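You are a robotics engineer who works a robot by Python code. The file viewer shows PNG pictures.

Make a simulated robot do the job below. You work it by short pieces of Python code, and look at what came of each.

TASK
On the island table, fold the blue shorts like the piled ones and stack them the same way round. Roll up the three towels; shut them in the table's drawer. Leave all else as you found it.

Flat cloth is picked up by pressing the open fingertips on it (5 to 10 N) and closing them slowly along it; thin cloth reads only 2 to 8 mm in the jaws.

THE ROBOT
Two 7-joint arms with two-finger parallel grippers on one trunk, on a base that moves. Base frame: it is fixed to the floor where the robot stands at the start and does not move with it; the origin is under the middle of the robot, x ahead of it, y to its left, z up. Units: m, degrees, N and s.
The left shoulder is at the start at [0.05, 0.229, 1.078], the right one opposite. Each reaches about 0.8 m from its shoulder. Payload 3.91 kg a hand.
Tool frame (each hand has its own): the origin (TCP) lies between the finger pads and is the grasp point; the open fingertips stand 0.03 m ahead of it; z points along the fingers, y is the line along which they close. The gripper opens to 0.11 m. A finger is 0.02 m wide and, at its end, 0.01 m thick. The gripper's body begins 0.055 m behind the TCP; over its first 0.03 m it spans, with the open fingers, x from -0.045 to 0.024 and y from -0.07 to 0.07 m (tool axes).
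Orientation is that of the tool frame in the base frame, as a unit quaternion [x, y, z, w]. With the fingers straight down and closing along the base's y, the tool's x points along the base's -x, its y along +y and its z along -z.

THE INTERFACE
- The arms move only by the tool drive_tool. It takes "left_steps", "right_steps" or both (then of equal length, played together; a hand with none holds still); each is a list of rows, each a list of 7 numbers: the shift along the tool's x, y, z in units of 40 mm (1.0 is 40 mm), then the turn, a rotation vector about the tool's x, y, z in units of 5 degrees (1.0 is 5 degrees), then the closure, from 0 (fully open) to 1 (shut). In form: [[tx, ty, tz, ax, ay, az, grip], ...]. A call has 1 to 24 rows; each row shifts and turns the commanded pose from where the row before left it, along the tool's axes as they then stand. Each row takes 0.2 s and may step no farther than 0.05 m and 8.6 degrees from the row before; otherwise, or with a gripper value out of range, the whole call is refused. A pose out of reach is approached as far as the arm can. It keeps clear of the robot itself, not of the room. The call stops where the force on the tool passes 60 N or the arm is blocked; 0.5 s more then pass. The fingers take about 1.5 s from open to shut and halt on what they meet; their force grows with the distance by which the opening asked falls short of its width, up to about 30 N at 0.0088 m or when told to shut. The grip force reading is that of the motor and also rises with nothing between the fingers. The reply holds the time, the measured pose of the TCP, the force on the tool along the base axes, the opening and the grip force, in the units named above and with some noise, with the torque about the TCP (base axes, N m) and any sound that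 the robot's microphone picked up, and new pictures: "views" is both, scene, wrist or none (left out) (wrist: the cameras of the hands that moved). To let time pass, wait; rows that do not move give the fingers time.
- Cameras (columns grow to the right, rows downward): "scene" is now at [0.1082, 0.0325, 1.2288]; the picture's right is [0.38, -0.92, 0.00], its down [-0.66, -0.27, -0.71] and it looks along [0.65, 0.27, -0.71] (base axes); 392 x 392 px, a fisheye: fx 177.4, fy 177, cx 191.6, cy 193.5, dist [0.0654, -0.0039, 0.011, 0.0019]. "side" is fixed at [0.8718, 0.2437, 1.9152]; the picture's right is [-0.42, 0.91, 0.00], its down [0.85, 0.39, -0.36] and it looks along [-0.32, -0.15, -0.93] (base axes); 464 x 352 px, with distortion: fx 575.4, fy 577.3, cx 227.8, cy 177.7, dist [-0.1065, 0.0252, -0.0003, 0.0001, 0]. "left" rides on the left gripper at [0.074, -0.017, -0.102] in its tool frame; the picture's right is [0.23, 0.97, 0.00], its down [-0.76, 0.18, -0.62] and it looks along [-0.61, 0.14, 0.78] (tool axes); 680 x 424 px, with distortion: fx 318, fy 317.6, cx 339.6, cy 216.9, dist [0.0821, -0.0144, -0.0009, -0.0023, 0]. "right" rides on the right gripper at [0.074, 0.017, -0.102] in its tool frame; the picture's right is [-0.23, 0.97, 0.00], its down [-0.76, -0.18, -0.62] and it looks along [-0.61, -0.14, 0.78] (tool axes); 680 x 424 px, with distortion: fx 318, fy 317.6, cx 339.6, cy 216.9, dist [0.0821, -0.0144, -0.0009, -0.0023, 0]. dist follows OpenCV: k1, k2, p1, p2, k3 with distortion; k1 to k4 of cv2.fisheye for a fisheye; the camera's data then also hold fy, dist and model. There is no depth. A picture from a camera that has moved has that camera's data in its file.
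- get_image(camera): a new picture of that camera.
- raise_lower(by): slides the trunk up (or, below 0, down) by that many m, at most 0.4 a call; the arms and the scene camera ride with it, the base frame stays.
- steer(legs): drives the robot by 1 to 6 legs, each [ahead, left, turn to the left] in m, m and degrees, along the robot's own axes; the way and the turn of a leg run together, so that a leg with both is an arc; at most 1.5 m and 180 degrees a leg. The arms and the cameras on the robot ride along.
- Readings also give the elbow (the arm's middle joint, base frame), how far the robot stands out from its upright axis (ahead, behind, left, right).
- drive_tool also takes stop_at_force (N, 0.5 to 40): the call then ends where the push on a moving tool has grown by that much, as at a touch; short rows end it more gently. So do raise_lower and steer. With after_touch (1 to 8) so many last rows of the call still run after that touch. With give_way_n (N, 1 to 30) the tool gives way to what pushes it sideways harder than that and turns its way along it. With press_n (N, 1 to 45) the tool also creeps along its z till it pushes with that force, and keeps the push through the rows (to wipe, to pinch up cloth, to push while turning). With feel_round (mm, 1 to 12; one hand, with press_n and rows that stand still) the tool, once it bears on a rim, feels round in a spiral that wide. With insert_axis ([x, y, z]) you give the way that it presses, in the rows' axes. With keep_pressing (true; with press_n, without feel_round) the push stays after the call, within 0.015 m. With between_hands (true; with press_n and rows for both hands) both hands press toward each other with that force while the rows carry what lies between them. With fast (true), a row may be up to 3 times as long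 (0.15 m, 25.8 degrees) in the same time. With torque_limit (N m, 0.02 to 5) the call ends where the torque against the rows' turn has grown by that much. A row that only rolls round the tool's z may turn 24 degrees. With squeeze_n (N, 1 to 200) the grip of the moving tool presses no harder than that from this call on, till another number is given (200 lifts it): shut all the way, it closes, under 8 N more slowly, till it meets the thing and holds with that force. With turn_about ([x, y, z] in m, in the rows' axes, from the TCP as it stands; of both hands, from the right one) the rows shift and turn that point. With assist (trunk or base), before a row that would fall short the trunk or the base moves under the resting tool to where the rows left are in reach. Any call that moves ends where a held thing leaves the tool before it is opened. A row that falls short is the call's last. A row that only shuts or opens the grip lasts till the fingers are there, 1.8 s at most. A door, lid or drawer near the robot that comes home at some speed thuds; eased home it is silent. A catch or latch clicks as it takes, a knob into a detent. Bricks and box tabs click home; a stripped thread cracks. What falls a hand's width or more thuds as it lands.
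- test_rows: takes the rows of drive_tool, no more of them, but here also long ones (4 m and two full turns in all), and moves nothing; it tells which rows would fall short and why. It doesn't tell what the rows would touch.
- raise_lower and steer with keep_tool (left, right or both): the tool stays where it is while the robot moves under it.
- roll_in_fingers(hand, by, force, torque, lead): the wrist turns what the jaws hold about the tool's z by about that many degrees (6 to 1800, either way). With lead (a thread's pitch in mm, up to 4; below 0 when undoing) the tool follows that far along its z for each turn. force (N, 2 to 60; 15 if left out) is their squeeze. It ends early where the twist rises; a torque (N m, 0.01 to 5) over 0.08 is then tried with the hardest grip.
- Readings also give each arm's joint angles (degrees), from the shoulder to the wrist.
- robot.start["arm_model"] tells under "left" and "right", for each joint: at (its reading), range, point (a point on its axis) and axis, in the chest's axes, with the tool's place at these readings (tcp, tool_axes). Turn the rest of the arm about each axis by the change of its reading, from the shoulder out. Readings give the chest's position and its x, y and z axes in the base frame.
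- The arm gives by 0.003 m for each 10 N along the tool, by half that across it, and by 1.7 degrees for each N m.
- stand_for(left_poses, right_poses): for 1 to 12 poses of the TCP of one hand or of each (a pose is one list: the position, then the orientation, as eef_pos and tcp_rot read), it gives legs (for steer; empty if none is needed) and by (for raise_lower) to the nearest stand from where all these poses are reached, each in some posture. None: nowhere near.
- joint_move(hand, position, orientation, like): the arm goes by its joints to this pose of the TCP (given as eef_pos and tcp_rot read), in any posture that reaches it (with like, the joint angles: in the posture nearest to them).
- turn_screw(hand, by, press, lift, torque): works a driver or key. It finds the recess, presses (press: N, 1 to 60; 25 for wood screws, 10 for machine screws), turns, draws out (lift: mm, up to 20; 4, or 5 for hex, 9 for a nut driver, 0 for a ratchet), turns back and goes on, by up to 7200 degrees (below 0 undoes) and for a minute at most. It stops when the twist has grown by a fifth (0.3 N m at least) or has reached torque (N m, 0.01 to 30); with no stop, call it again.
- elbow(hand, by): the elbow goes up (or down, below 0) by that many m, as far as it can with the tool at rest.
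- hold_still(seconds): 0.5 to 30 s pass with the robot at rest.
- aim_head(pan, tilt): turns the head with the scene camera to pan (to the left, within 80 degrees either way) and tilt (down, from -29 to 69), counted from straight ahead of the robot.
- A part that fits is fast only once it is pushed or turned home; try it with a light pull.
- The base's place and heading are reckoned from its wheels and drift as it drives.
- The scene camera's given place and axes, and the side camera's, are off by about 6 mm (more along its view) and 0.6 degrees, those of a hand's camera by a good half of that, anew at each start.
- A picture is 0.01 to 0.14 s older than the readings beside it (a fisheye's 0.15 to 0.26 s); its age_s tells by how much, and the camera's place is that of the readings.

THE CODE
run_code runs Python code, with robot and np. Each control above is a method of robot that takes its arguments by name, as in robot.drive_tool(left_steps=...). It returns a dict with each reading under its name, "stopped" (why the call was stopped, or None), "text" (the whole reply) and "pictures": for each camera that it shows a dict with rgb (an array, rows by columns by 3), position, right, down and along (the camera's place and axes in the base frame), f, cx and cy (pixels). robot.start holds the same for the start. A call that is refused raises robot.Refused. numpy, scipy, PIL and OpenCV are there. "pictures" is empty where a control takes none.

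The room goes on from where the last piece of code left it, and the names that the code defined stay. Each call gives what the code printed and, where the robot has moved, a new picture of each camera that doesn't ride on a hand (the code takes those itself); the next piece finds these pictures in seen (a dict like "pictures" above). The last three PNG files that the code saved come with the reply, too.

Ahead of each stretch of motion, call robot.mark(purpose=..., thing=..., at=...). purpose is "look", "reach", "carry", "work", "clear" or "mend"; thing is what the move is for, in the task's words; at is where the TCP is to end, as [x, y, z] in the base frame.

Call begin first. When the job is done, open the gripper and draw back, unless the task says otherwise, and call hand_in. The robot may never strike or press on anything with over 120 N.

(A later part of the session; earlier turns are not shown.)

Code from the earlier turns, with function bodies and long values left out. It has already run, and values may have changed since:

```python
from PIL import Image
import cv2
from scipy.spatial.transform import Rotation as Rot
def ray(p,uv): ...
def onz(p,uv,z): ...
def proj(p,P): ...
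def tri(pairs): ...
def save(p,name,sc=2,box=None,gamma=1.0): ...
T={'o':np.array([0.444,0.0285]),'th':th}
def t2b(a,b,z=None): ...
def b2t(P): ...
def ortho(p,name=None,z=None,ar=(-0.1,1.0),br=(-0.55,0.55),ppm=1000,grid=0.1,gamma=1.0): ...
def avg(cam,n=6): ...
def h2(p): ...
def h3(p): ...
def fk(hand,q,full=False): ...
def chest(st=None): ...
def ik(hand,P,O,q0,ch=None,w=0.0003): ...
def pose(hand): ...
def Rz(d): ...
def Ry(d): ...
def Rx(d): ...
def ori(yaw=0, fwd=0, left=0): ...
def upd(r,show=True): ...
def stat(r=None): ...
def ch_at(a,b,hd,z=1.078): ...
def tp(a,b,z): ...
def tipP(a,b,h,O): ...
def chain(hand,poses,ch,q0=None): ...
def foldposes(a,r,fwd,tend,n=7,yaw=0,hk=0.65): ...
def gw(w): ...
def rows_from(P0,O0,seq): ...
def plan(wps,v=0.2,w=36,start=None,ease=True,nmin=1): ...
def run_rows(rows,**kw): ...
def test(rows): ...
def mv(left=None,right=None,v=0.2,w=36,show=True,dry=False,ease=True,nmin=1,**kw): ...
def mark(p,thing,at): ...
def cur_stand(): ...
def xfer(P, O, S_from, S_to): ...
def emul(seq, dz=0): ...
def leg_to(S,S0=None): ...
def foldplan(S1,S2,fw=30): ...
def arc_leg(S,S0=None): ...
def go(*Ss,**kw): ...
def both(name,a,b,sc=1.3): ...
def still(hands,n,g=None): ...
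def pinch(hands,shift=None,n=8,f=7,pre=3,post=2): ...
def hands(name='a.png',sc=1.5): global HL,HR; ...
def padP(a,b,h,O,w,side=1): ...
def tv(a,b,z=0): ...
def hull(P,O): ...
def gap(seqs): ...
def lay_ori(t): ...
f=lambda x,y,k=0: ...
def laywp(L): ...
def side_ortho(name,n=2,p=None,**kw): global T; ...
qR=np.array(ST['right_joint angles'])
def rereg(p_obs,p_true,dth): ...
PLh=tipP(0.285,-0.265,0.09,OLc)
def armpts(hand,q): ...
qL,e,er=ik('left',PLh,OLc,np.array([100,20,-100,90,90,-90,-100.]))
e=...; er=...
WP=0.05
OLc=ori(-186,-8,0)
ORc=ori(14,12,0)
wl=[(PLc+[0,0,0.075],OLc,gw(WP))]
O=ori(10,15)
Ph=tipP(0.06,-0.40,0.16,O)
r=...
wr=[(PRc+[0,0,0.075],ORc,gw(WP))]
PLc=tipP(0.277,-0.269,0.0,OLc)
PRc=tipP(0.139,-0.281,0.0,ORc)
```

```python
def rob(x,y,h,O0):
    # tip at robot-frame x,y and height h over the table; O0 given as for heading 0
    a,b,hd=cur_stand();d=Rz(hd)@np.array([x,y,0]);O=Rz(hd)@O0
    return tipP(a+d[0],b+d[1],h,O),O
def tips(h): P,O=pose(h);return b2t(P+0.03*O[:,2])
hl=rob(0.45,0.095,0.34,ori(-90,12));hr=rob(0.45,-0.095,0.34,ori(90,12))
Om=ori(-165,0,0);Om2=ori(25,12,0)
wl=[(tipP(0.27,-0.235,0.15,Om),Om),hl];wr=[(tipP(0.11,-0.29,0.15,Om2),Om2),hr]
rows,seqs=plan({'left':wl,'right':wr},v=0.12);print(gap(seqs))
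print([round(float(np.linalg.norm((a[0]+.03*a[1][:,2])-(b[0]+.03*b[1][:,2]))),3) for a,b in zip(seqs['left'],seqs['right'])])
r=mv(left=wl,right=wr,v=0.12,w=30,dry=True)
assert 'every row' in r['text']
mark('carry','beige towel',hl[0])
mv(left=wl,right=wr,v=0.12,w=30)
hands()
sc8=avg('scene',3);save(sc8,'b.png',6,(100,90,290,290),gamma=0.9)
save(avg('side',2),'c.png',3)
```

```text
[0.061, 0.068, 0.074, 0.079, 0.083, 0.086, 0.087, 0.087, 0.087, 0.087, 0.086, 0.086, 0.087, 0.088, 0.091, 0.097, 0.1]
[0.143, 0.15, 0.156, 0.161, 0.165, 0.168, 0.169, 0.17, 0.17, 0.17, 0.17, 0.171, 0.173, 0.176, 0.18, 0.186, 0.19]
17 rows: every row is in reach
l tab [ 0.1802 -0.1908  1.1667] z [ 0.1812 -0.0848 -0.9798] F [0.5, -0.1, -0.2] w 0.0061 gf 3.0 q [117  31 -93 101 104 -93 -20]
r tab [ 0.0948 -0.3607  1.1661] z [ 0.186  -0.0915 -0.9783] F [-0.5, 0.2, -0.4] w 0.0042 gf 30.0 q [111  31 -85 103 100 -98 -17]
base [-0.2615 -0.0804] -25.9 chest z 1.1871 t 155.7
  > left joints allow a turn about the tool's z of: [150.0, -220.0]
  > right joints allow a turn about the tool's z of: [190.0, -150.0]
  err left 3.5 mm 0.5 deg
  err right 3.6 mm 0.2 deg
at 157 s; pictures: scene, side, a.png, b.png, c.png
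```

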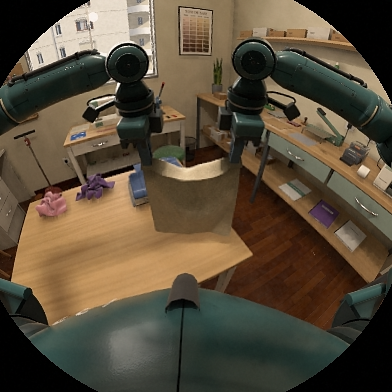

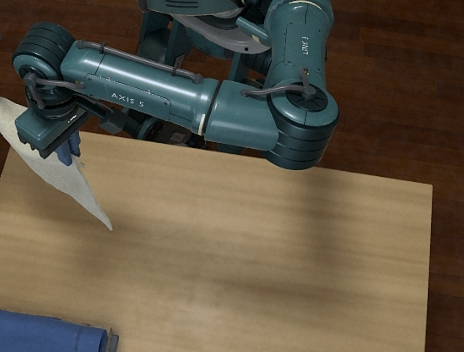

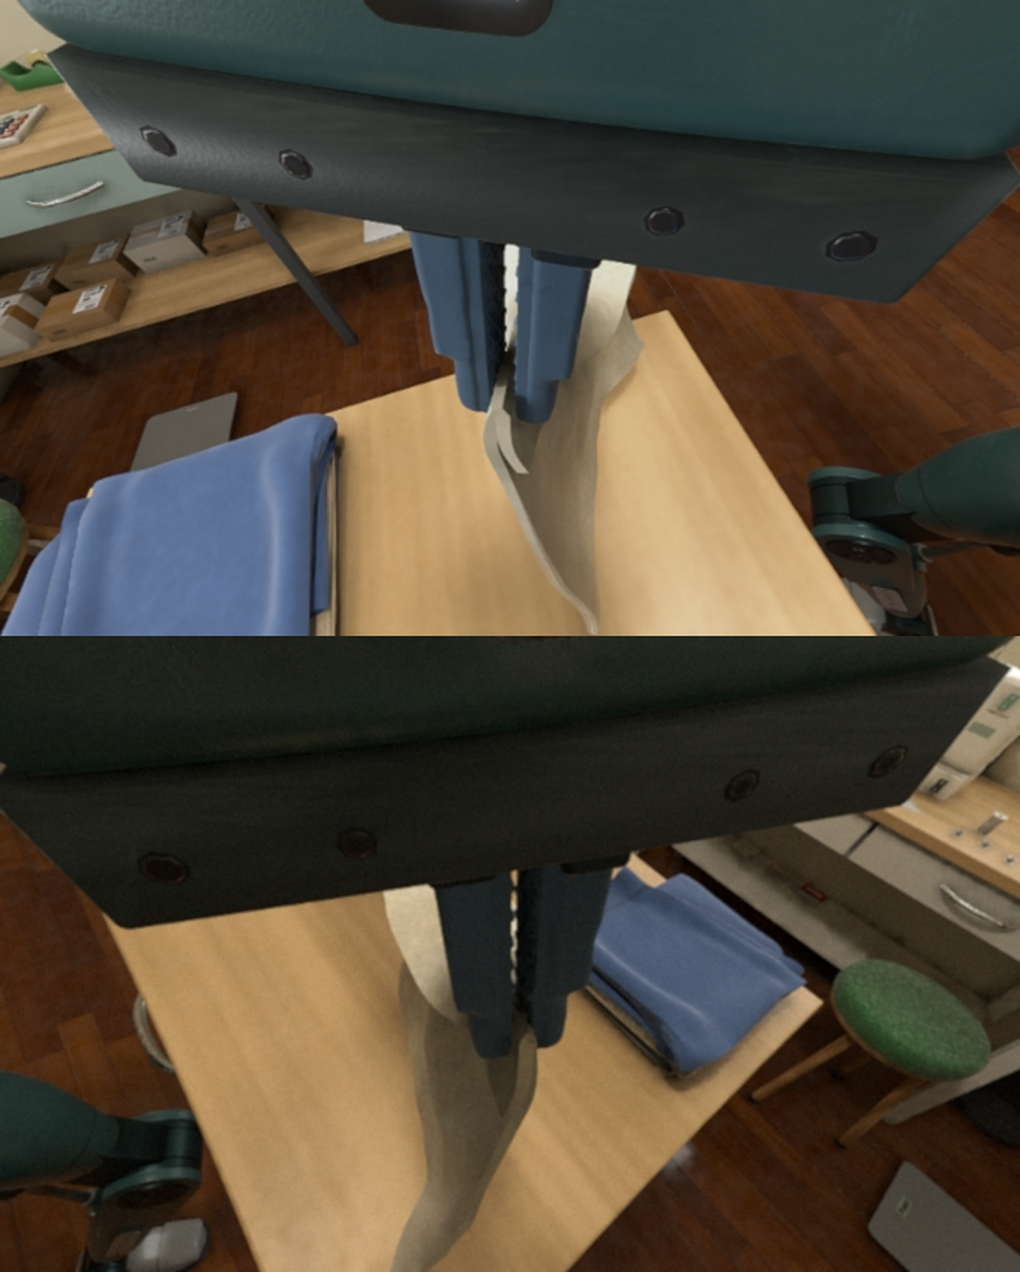

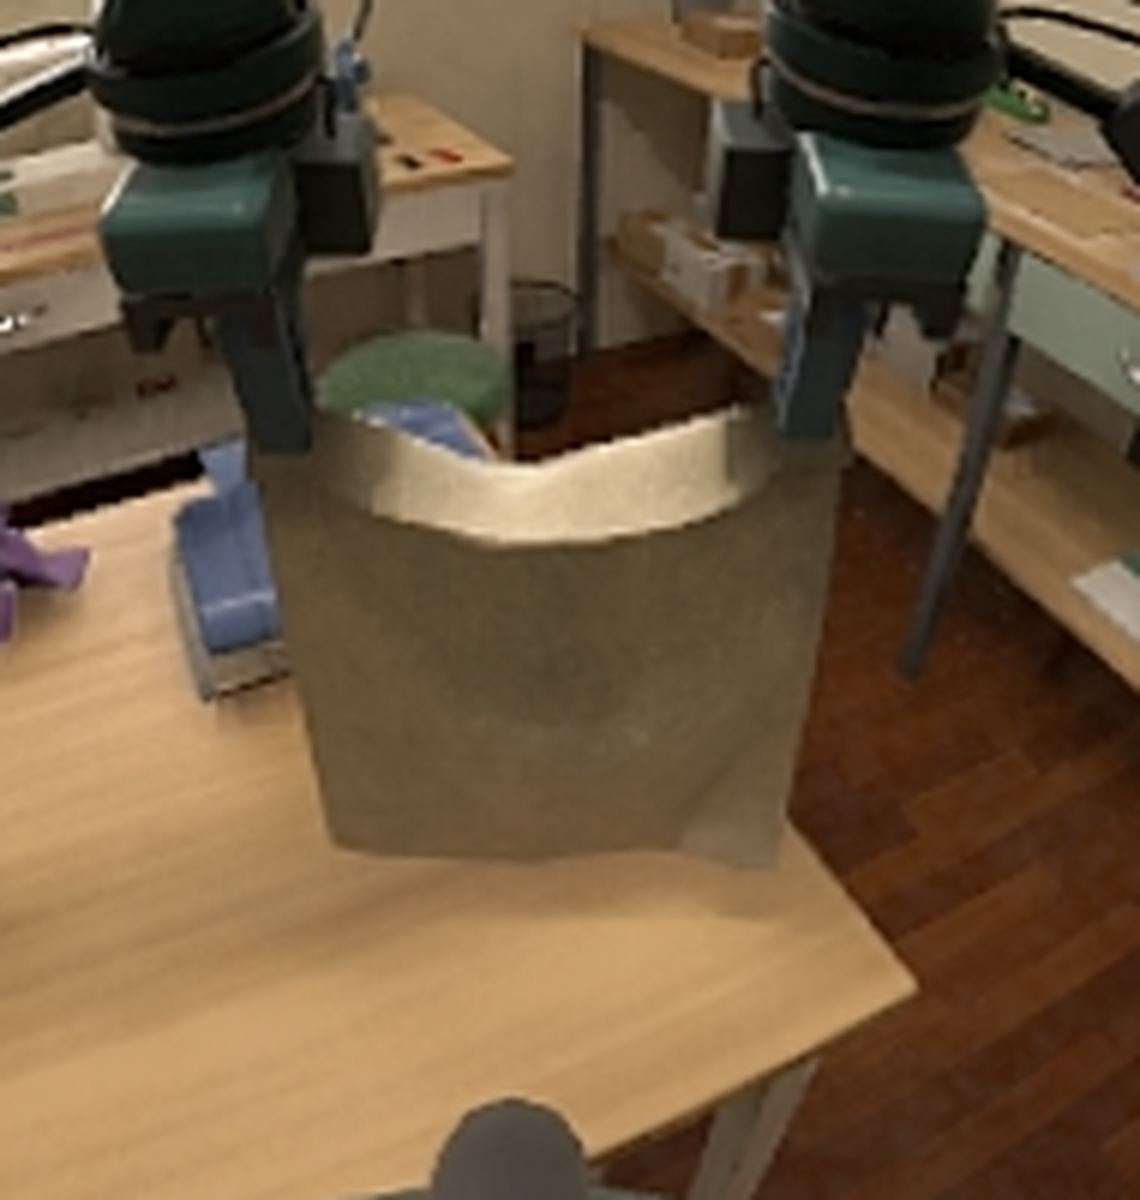

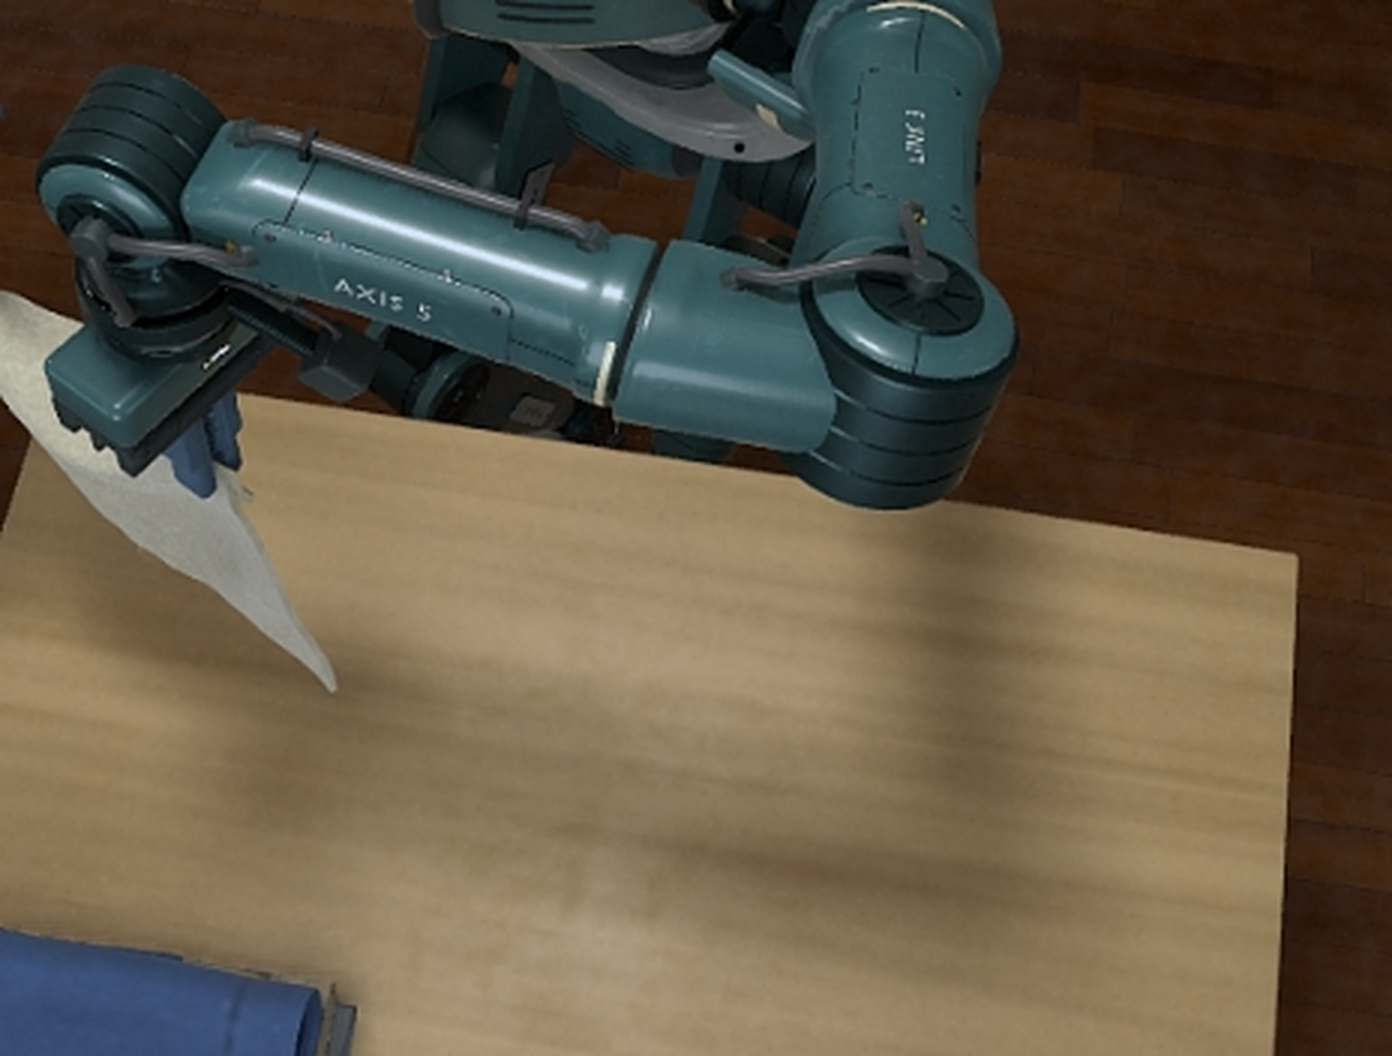

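```python
def onplane(p,uv,P0,n):
    d=ray(p,uv);t=((P0-p['position'])@n)/(d@n);return p['position']+d*t[:,None]
def hang_view(p,name,ppm=2500,half=0.2,gamma=0.9,dx=0):
    A=pose('left');B=pose('right');A=A[0]+.03*A[1][:,2];B=B[0]+.03*B[1][:,2]
    e=(B-A);e[2]=0;e/=np.linalg.norm(e);M=(A+B)/2+dx*np.cross([0,0,1],e)
    u=np.arange(-half,half,1/ppm);w=np.arange(0.05,-0.42,-1/ppm)
    U,Wz=np.meshgrid(u,w);P=M+U[...,None]*e+Wz[...,None]*np.array([0,0,1.])
    uv=proj(p,P.reshape(-1,3)).reshape(*U.shape,2).astype(np.float32)
    im=cv2.remap(np.ascontiguousarray(p['rgb']),uv[...,0],uv[...,1],cv2.INTER_CUBIC);im=(255*(im/255.)**gamma).astype(np.uint8)
    for g in np.arange(-0.4,0.05,0.05):
        y=int((0.05-g)*ppm);cv2.line(im,(0,y),(im.shape[1],y),(200,200,200),1);cv2.putText(im,f'{g:.2f}',(2,y-2),0,0.5,(255,255,0),1)
    for g in np.arange(-half,half,0.05):
        x=int((g+half)*ppm);cv2.line(im,(x,0),(x,im.shape[0]),(200,200,200),1);cv2.putText(im,f'{g:.2f}',(x+2,14),0,0.5,(255,255,0),1)
    Image.fromarray(im).save(name)
hang_view(avg('scene',4),'a.png')
```

```text
at 158 s; pictures: a.png
```

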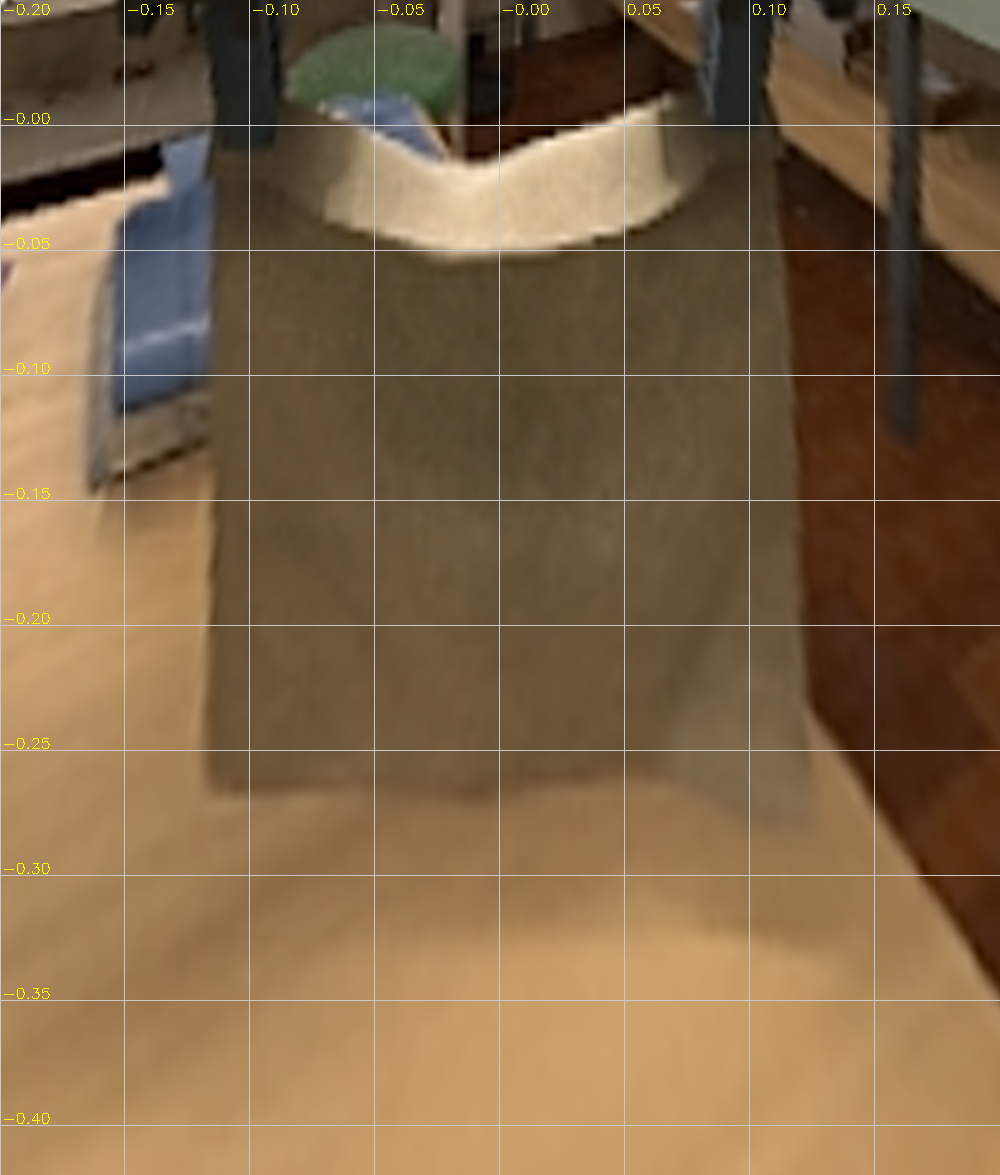

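```python
S5=(-0.30,0.09,0)
mark('carry','beige towel',xfer(*pose('left'),cur_stand(),S5)[0])
r=go(S5)
BC=0.09;HWt=0.101
def pair(a,h,t,hw=None,bc=None,g=None):
    hw=HWt if hw is None else hw;bc=BC if bc is None else bc
    OL,OR=ori(-90,t),ori(90,t)
    return (tipP(a,bc+hw,h,OL),OL,g),(tipP(a,bc-hw,h,OR),OR,g)
def path(L,**kw):
    w=[pair(*x,**kw) for x in L];return [x[0] for x in w],[x[1] for x in w]
wl,wr=path([(0.09,0.31,8),(0.10,0.265,8),(0.15,0.225,10),(0.25,0.14,15),(0.345,0.055,25),(0.37,0.03,28)])
r=mv(left=wl,right=wr,v=0.12,dry=True)
assert 'every row' in r['text']
mark('carry','beige towel',wl[-1][0])
r=robot.hold_still(seconds=1.5)
mv(left=wl,right=wr,v=0.12)
hands()
side_ortho('b.png',ar=(-0.05,0.45),br=(-0.2,0.4),ppm=1800,grid=0.05)
```

```text
legs [[-0.076  0.159 25.9  ]]
l tab [0.143  0.1958 1.1662] z [ 0.1971  0.0044 -0.9804] F [0.6, 0.0, 0.2] w 0.0061 gf 2.9 q [117  31 -93 101 104 -93 -20]
r tab [0.1425 0.0058 1.1657] z [ 0.2081  0.0029 -0.9781] F [-0.8, 0.3, -0.7] w 0.0042 gf 30.0 q [111  31 -85 103 100 -98 -17]
base [-0.3016  0.0929] 0.9 chest z 1.1873 t 160.5
21 rows: every row is in reach
l tab [0.3555 0.1925 0.8567] z [ 0.4714  0.0053 -0.8819] F [0.6, 0.2, 0.8] w 0.0061 gf 3.1 q [  81   10 -109   54   70  -50  -34]
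r tab [ 0.3558 -0.0101  0.8563] z [ 0.4679 -0.0024 -0.8838] F [-1.6, 0.9, -0.2] w 0.0042 gf 30.0 q [  78   16 -101   57   64  -53  -35]
base [-0.3017  0.0932] 0.9 chest z 1.1877 t 166.9
  > left joints allow a turn about the tool's z of: [140.0, -220.0]
  > right joints allow a turn about the tool's z of: [260.0, -140.0]
  err left 1.6 mm 0.4 deg
  err right 0.9 mm 0.2 deg
at 167 s; pictures: scene, side, a.png, b.png
```

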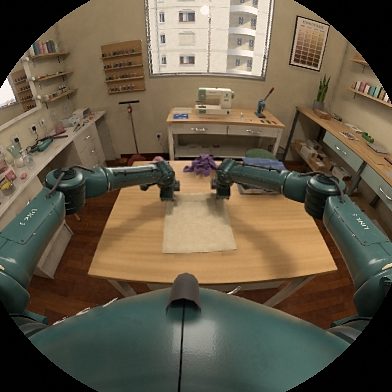

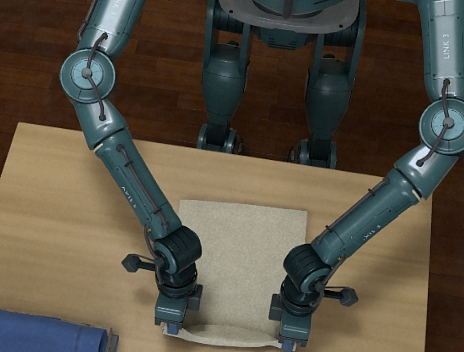

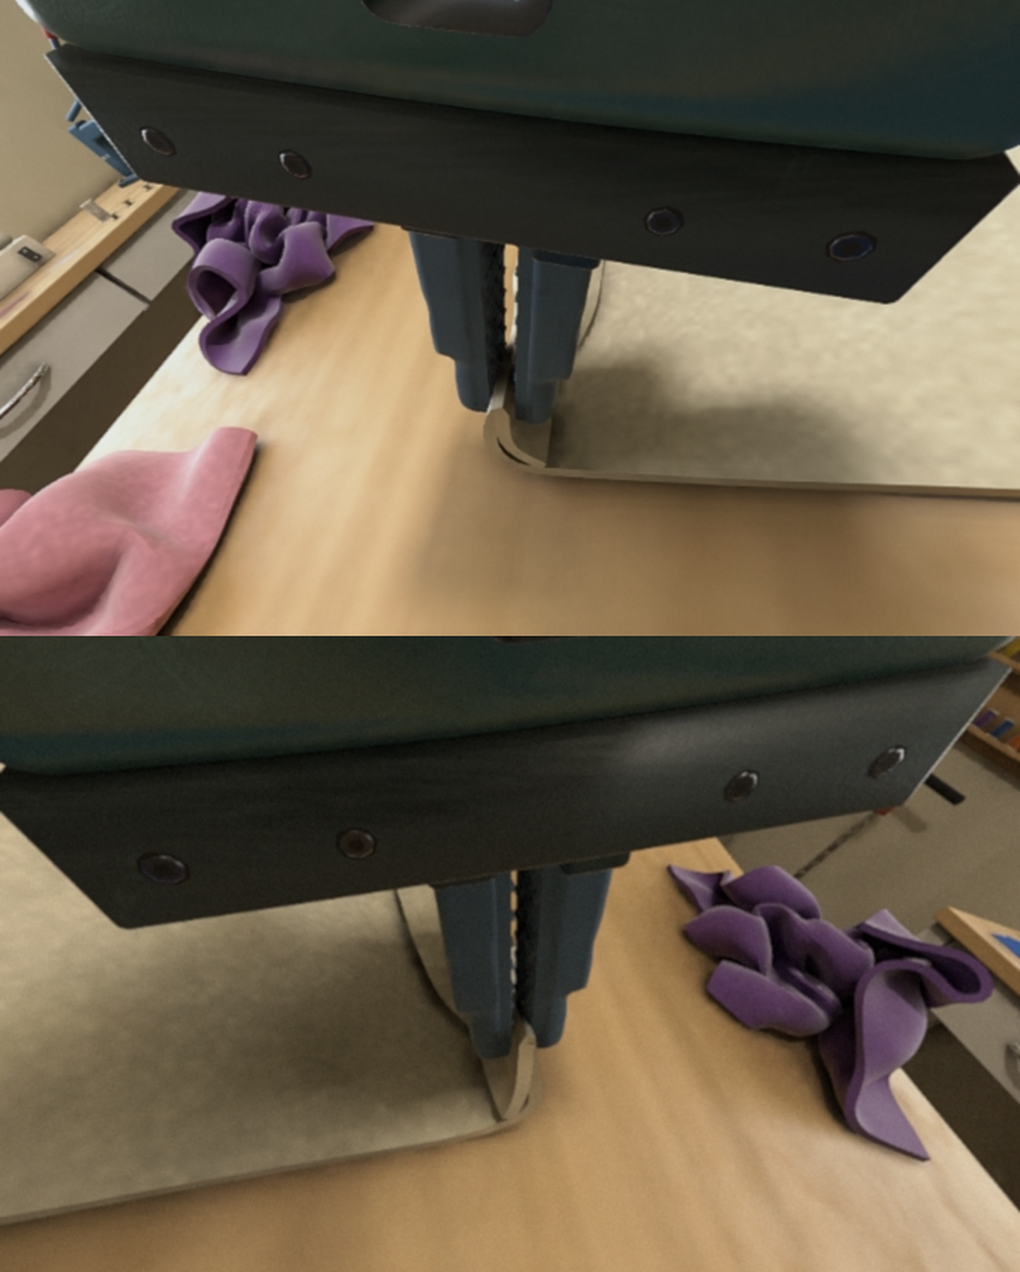

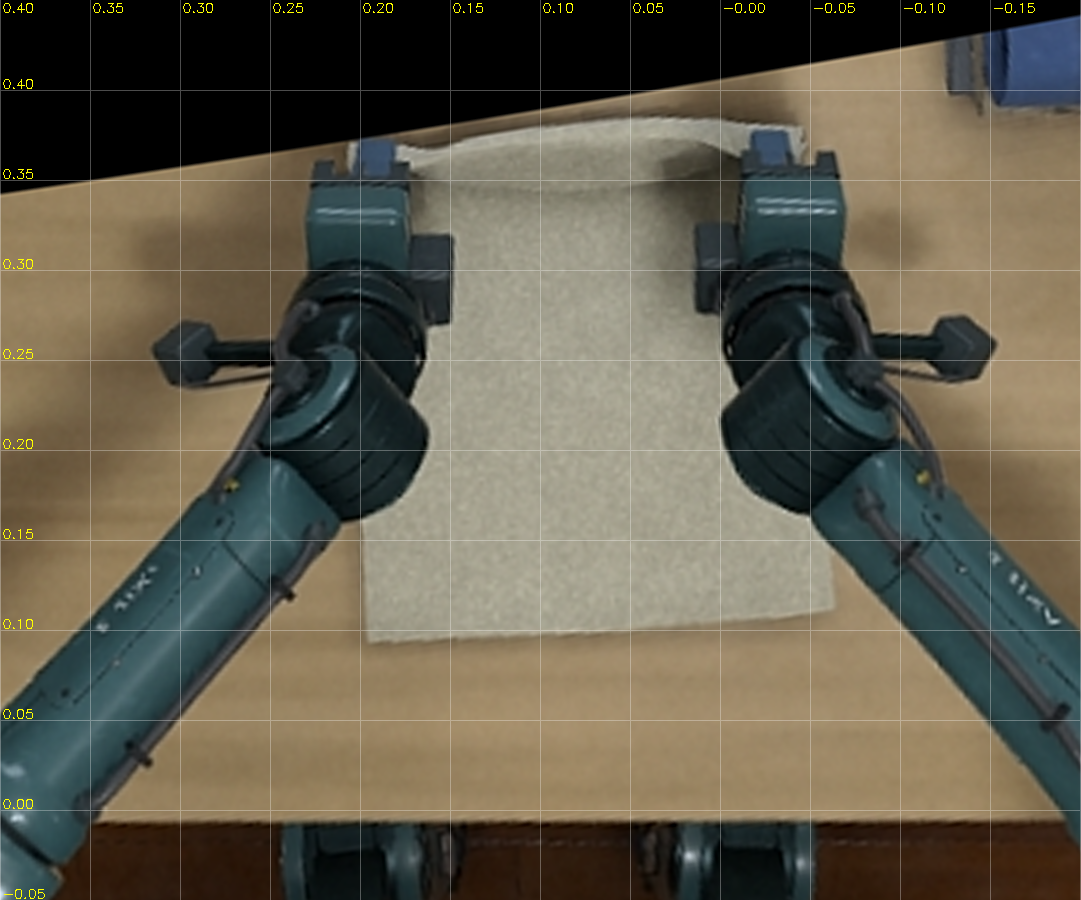

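```python
wl,wr=path([(0.36,0.024,43),(0.347,0.022,57)])
r=mv(left=wl,right=wr,v=0.05,w=25,dry=True)
assert 'every row' in r['text']
mark('work','beige towel',wl[-1][0])
mv(left=wl,right=wr,v=0.05,w=25)
def ends(name='a.png',sc=2.4):
    global HL,HR
    HL=avg('left',2);HR=avg('right',2)
    save(np.vstack([HL['rgb'][::-1,::-1][150:400,130:560],HR['rgb'][::-1,::-1][150:400,130:560]]),name,sc,gamma=0.8)
ends()
side_ortho('b.png',ar=(0.05,0.45),br=(-0.15,0.3),ppm=2400,grid=0.05)
```

```text
7 rows: every row is in reach
l tab [0.3221 0.1906 0.8381] z [ 0.8374 -0.0048 -0.5466] F [1.0, -0.2, 1.0] w 0.0061 gf 3.0 q [  75   18 -115   77   11  -52   17]
r tab [ 0.322  -0.0113  0.8384] z [ 0.8392  0.0031 -0.5438] F [-2.8, 2.4, 0.2] w 0.0042 gf 29.9 q [  70   24 -107   80    7  -54   12]
base [-0.3017  0.0932] 0.9 chest z 1.1873 t 169.1
  > left joints allow a turn about the tool's z of: [210.0, -230.0]
  > right joints allow a turn about the tool's z of: [240.0, -210.0]
  err left 0.5 mm 0.3 deg
  err right 0.3 mm 0.3 deg
at 169 s; pictures: scene, side, a.png, b.png
```

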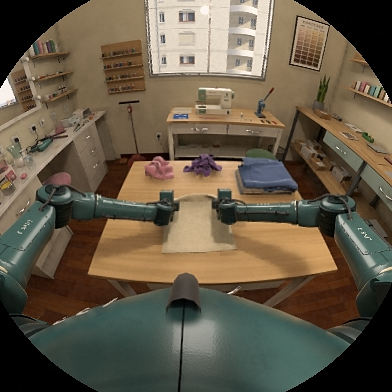

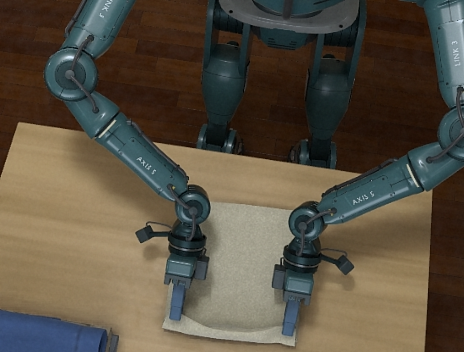

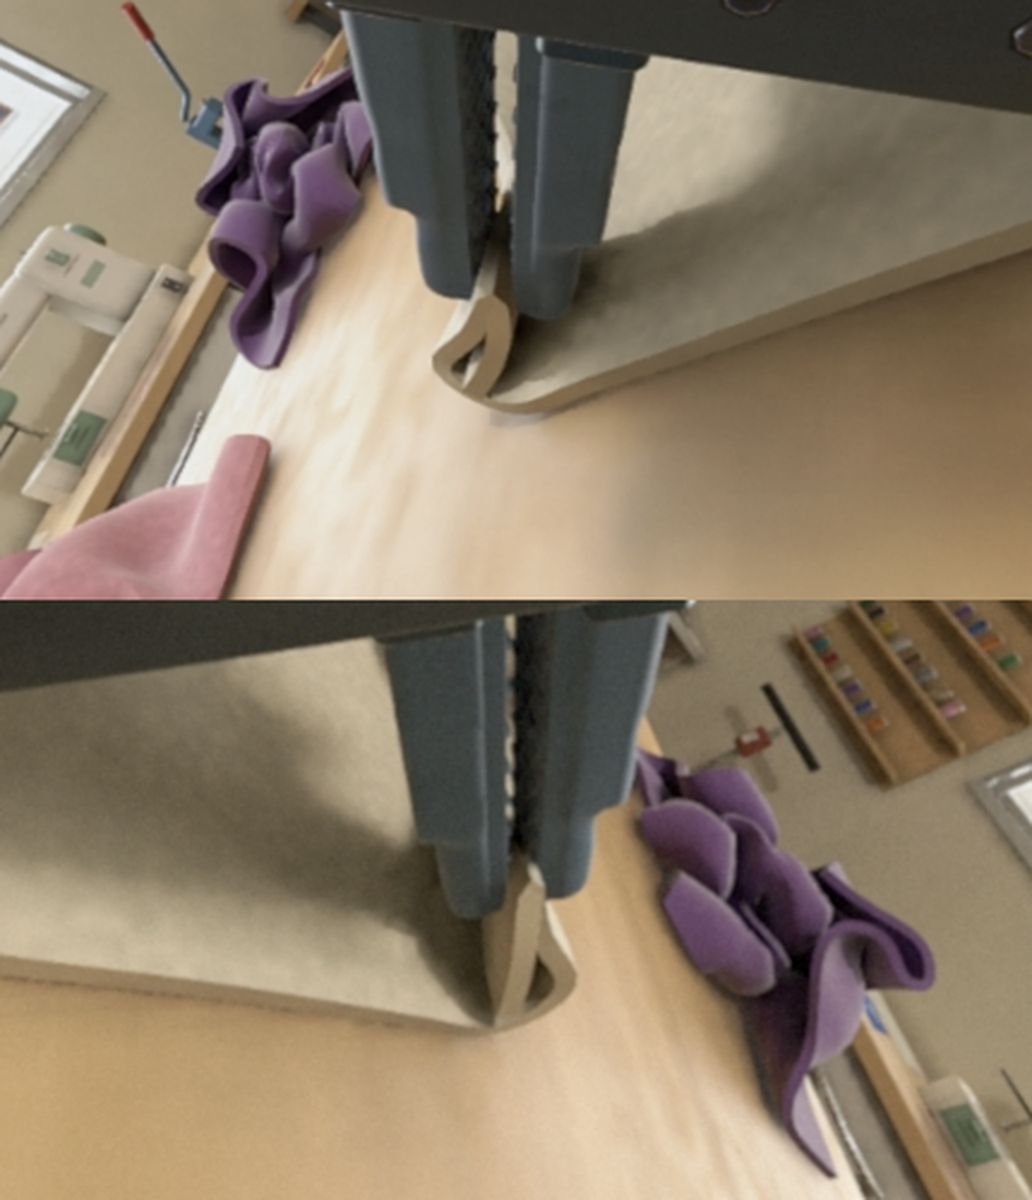

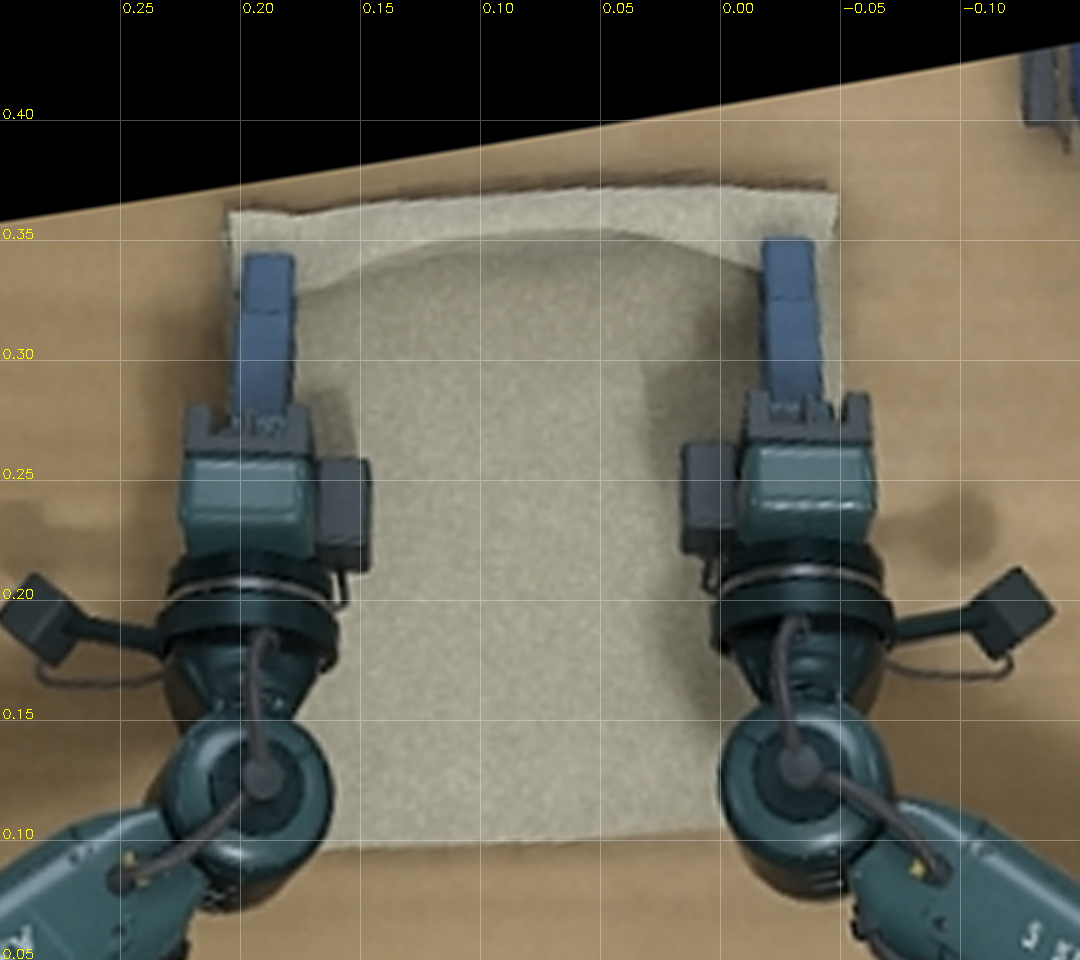

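```python
wl,wr=path([(0.33,0.02,58)],hw=0.103)
mark('work','beige towel',wl[-1][0])
mv(left=wl,right=wr,v=0.03,w=25)
ends()
side_ortho('b.png',ar=(0.05,0.45),br=(-0.15,0.3),ppm=2400,grid=0.05)
save(avg('scene',4),'c.png',10,(145,175,250,260),gamma=0.9)
```

```text
l tab [0.3047 0.193  0.8363] z [ 0.8487  0.0025 -0.5288] F [1.4, 0.2, 1.1] w 0.0061 gf 2.8 q [  74   20 -115   81    7  -56   19]
r tab [ 0.3042 -0.0129  0.836 ] z [ 0.8485  0.0003 -0.5292] F [-3.2, 3.0, 0.0] w 0.0042 gf 30.3 q [  69   26 -107   84    4  -57   13]
base [-0.3017  0.0932] 0.9 chest z 1.1873 t 170.4
  > left joints allow a turn about the tool's z of: [220.0, -230.0]
  > right joints allow a turn about the tool's z of: [240.0, -220.0]
  err left 0.4 mm 0.2 deg
  err right 0.4 mm 0.1 deg
at 170 s; pictures: scene, side, a.png, b.png, c.png
```

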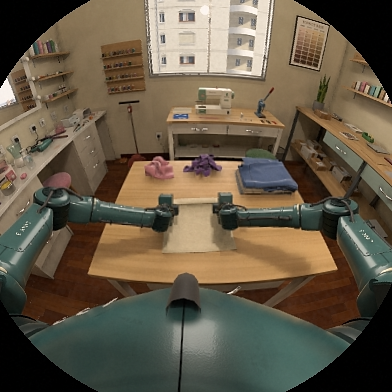

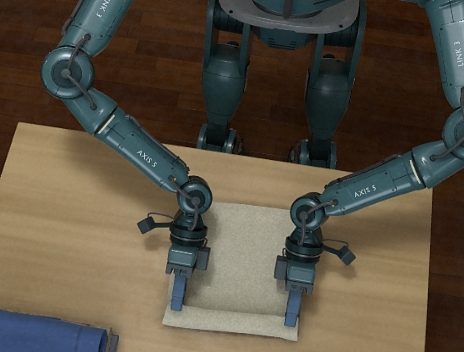

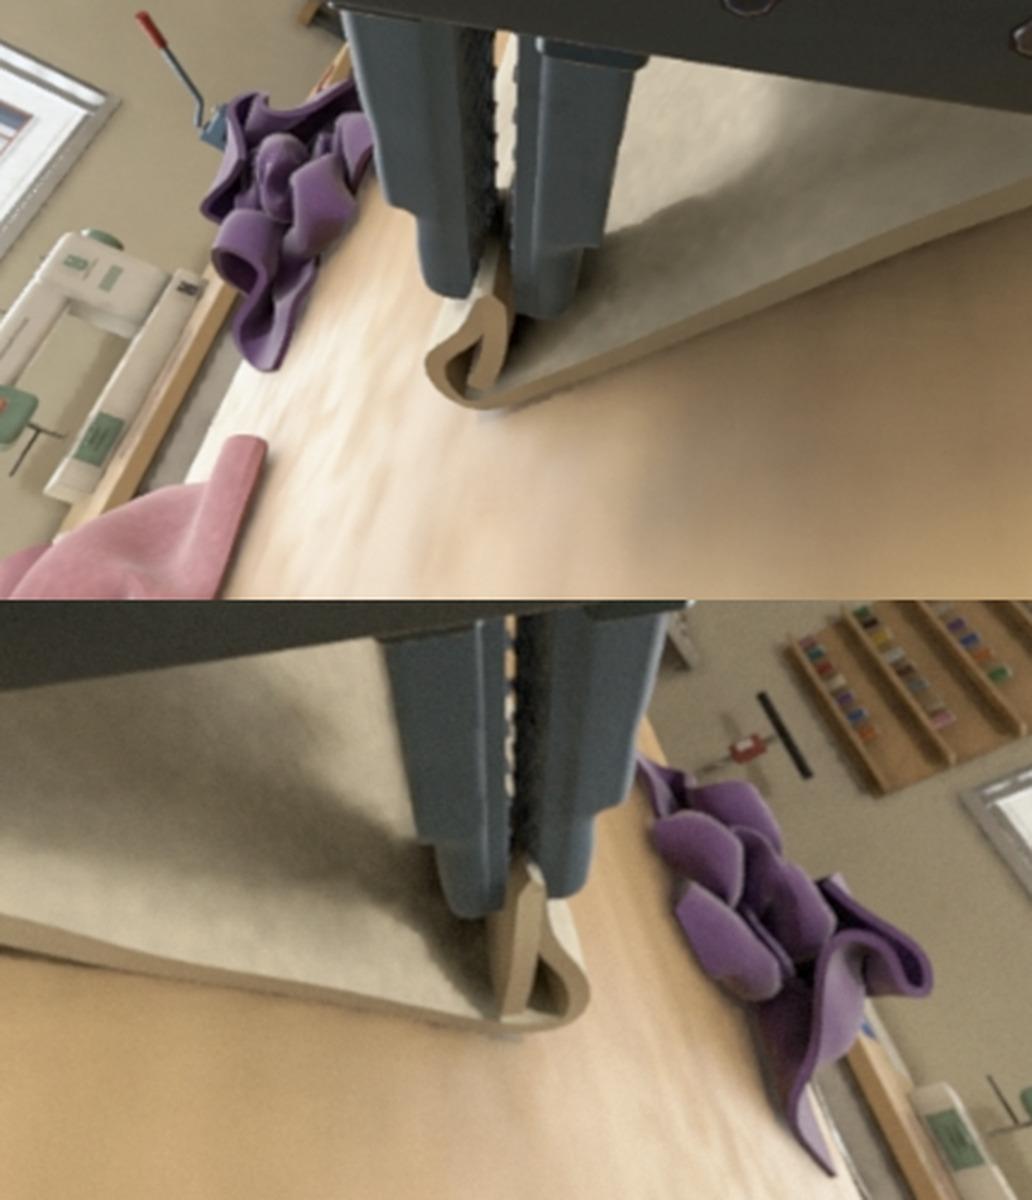

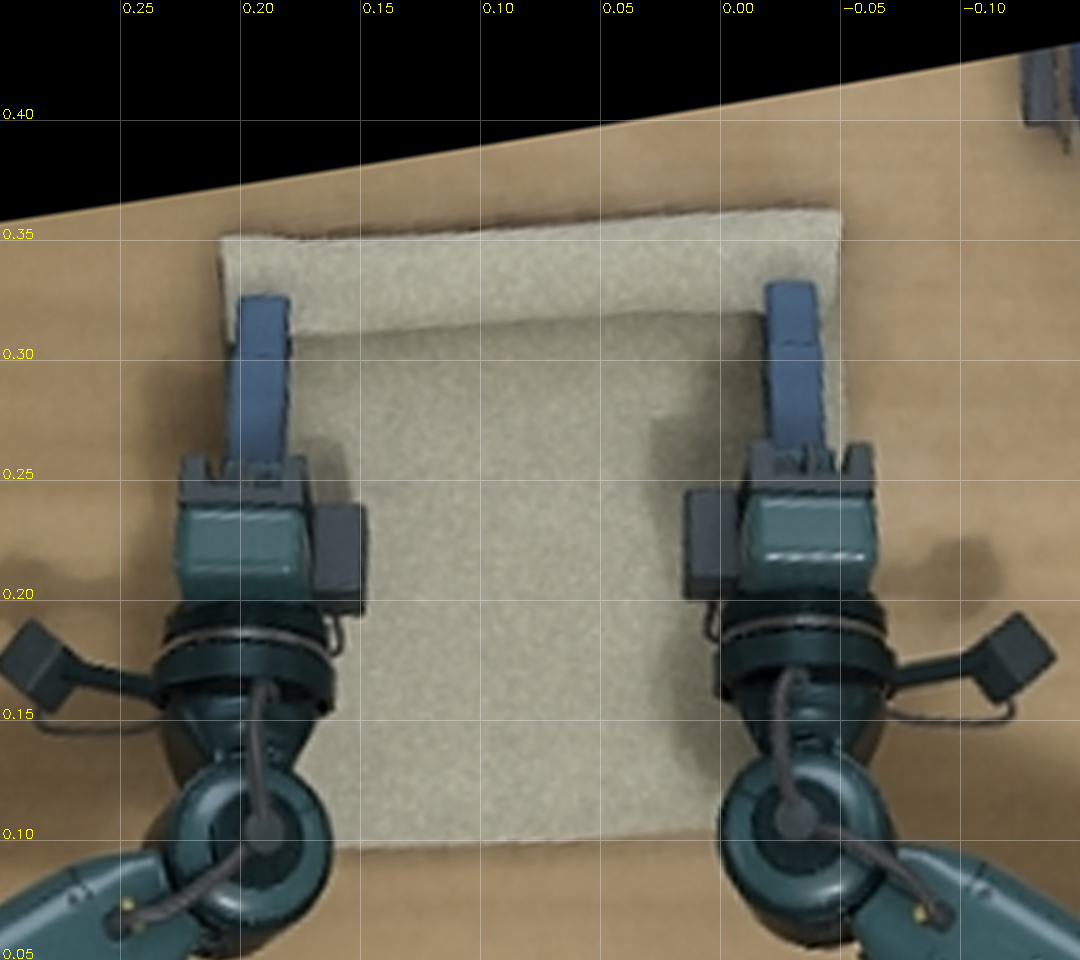

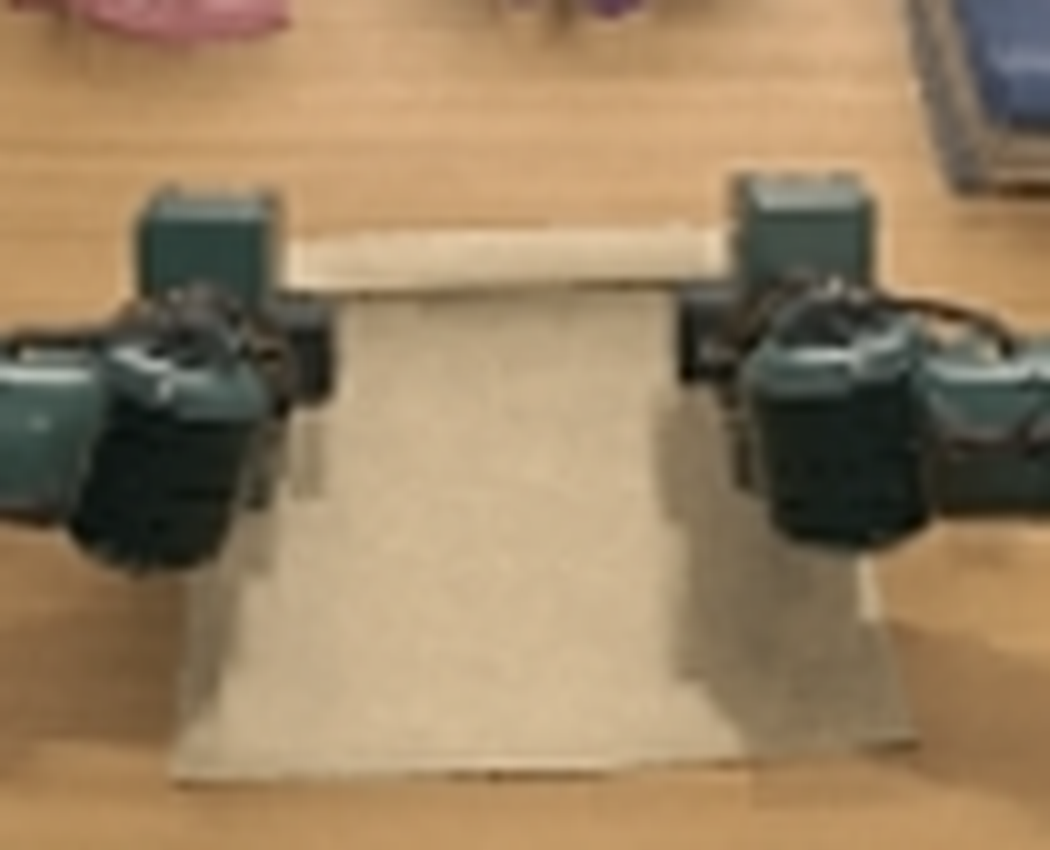

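```python
PL,OL=pose('left')
mark('clear','beige towel',PL-0.03*OL[:,2])
mv(left=[(PL+0.005*OL[:,1],None,gw(0.016))],v=0.03,nmin=2,show=False)
H1=avg('left',1)
mv(left=[(PL+0.005*OL[:,1]-0.03*OL[:,2],None)],v=0.04)
H2=avg('left',1)
save(np.vstack([H1['rgb'][::-1,::-1][150:400,130:560],H2['rgb'][::-1,::-1][150:400,130:560]]),'a.png',2.4,gamma=0.8)
side_ortho('b.png',ar=(0.05,0.45),br=(-0.15,0.3),ppm=2400,grid=0.05)
```

```text
l tab [0.282  0.1925 0.857 ] z [ 0.8486  0.0038 -0.529 ] F [1.4, 0.2, 0.7] w 0.016 gf 0.1 q [  77   23 -116   90    8  -61   20]
r tab [ 0.3042 -0.0131  0.8361] z [ 0.8482 -0.0007 -0.5297] F [-3.0, 2.8, 0.2] w 0.0042 gf 29.8 q [  69   26 -107   84    4  -57   13]
base [-0.3017  0.0932] 0.9 chest z 1.1882 t 172.3
  > left joints allow a turn about the tool's z of: [220.0, -230.0]
  err left 0.7 mm 0.0 deg
at 172 s; pictures: scene, side, a.png, b.png
```

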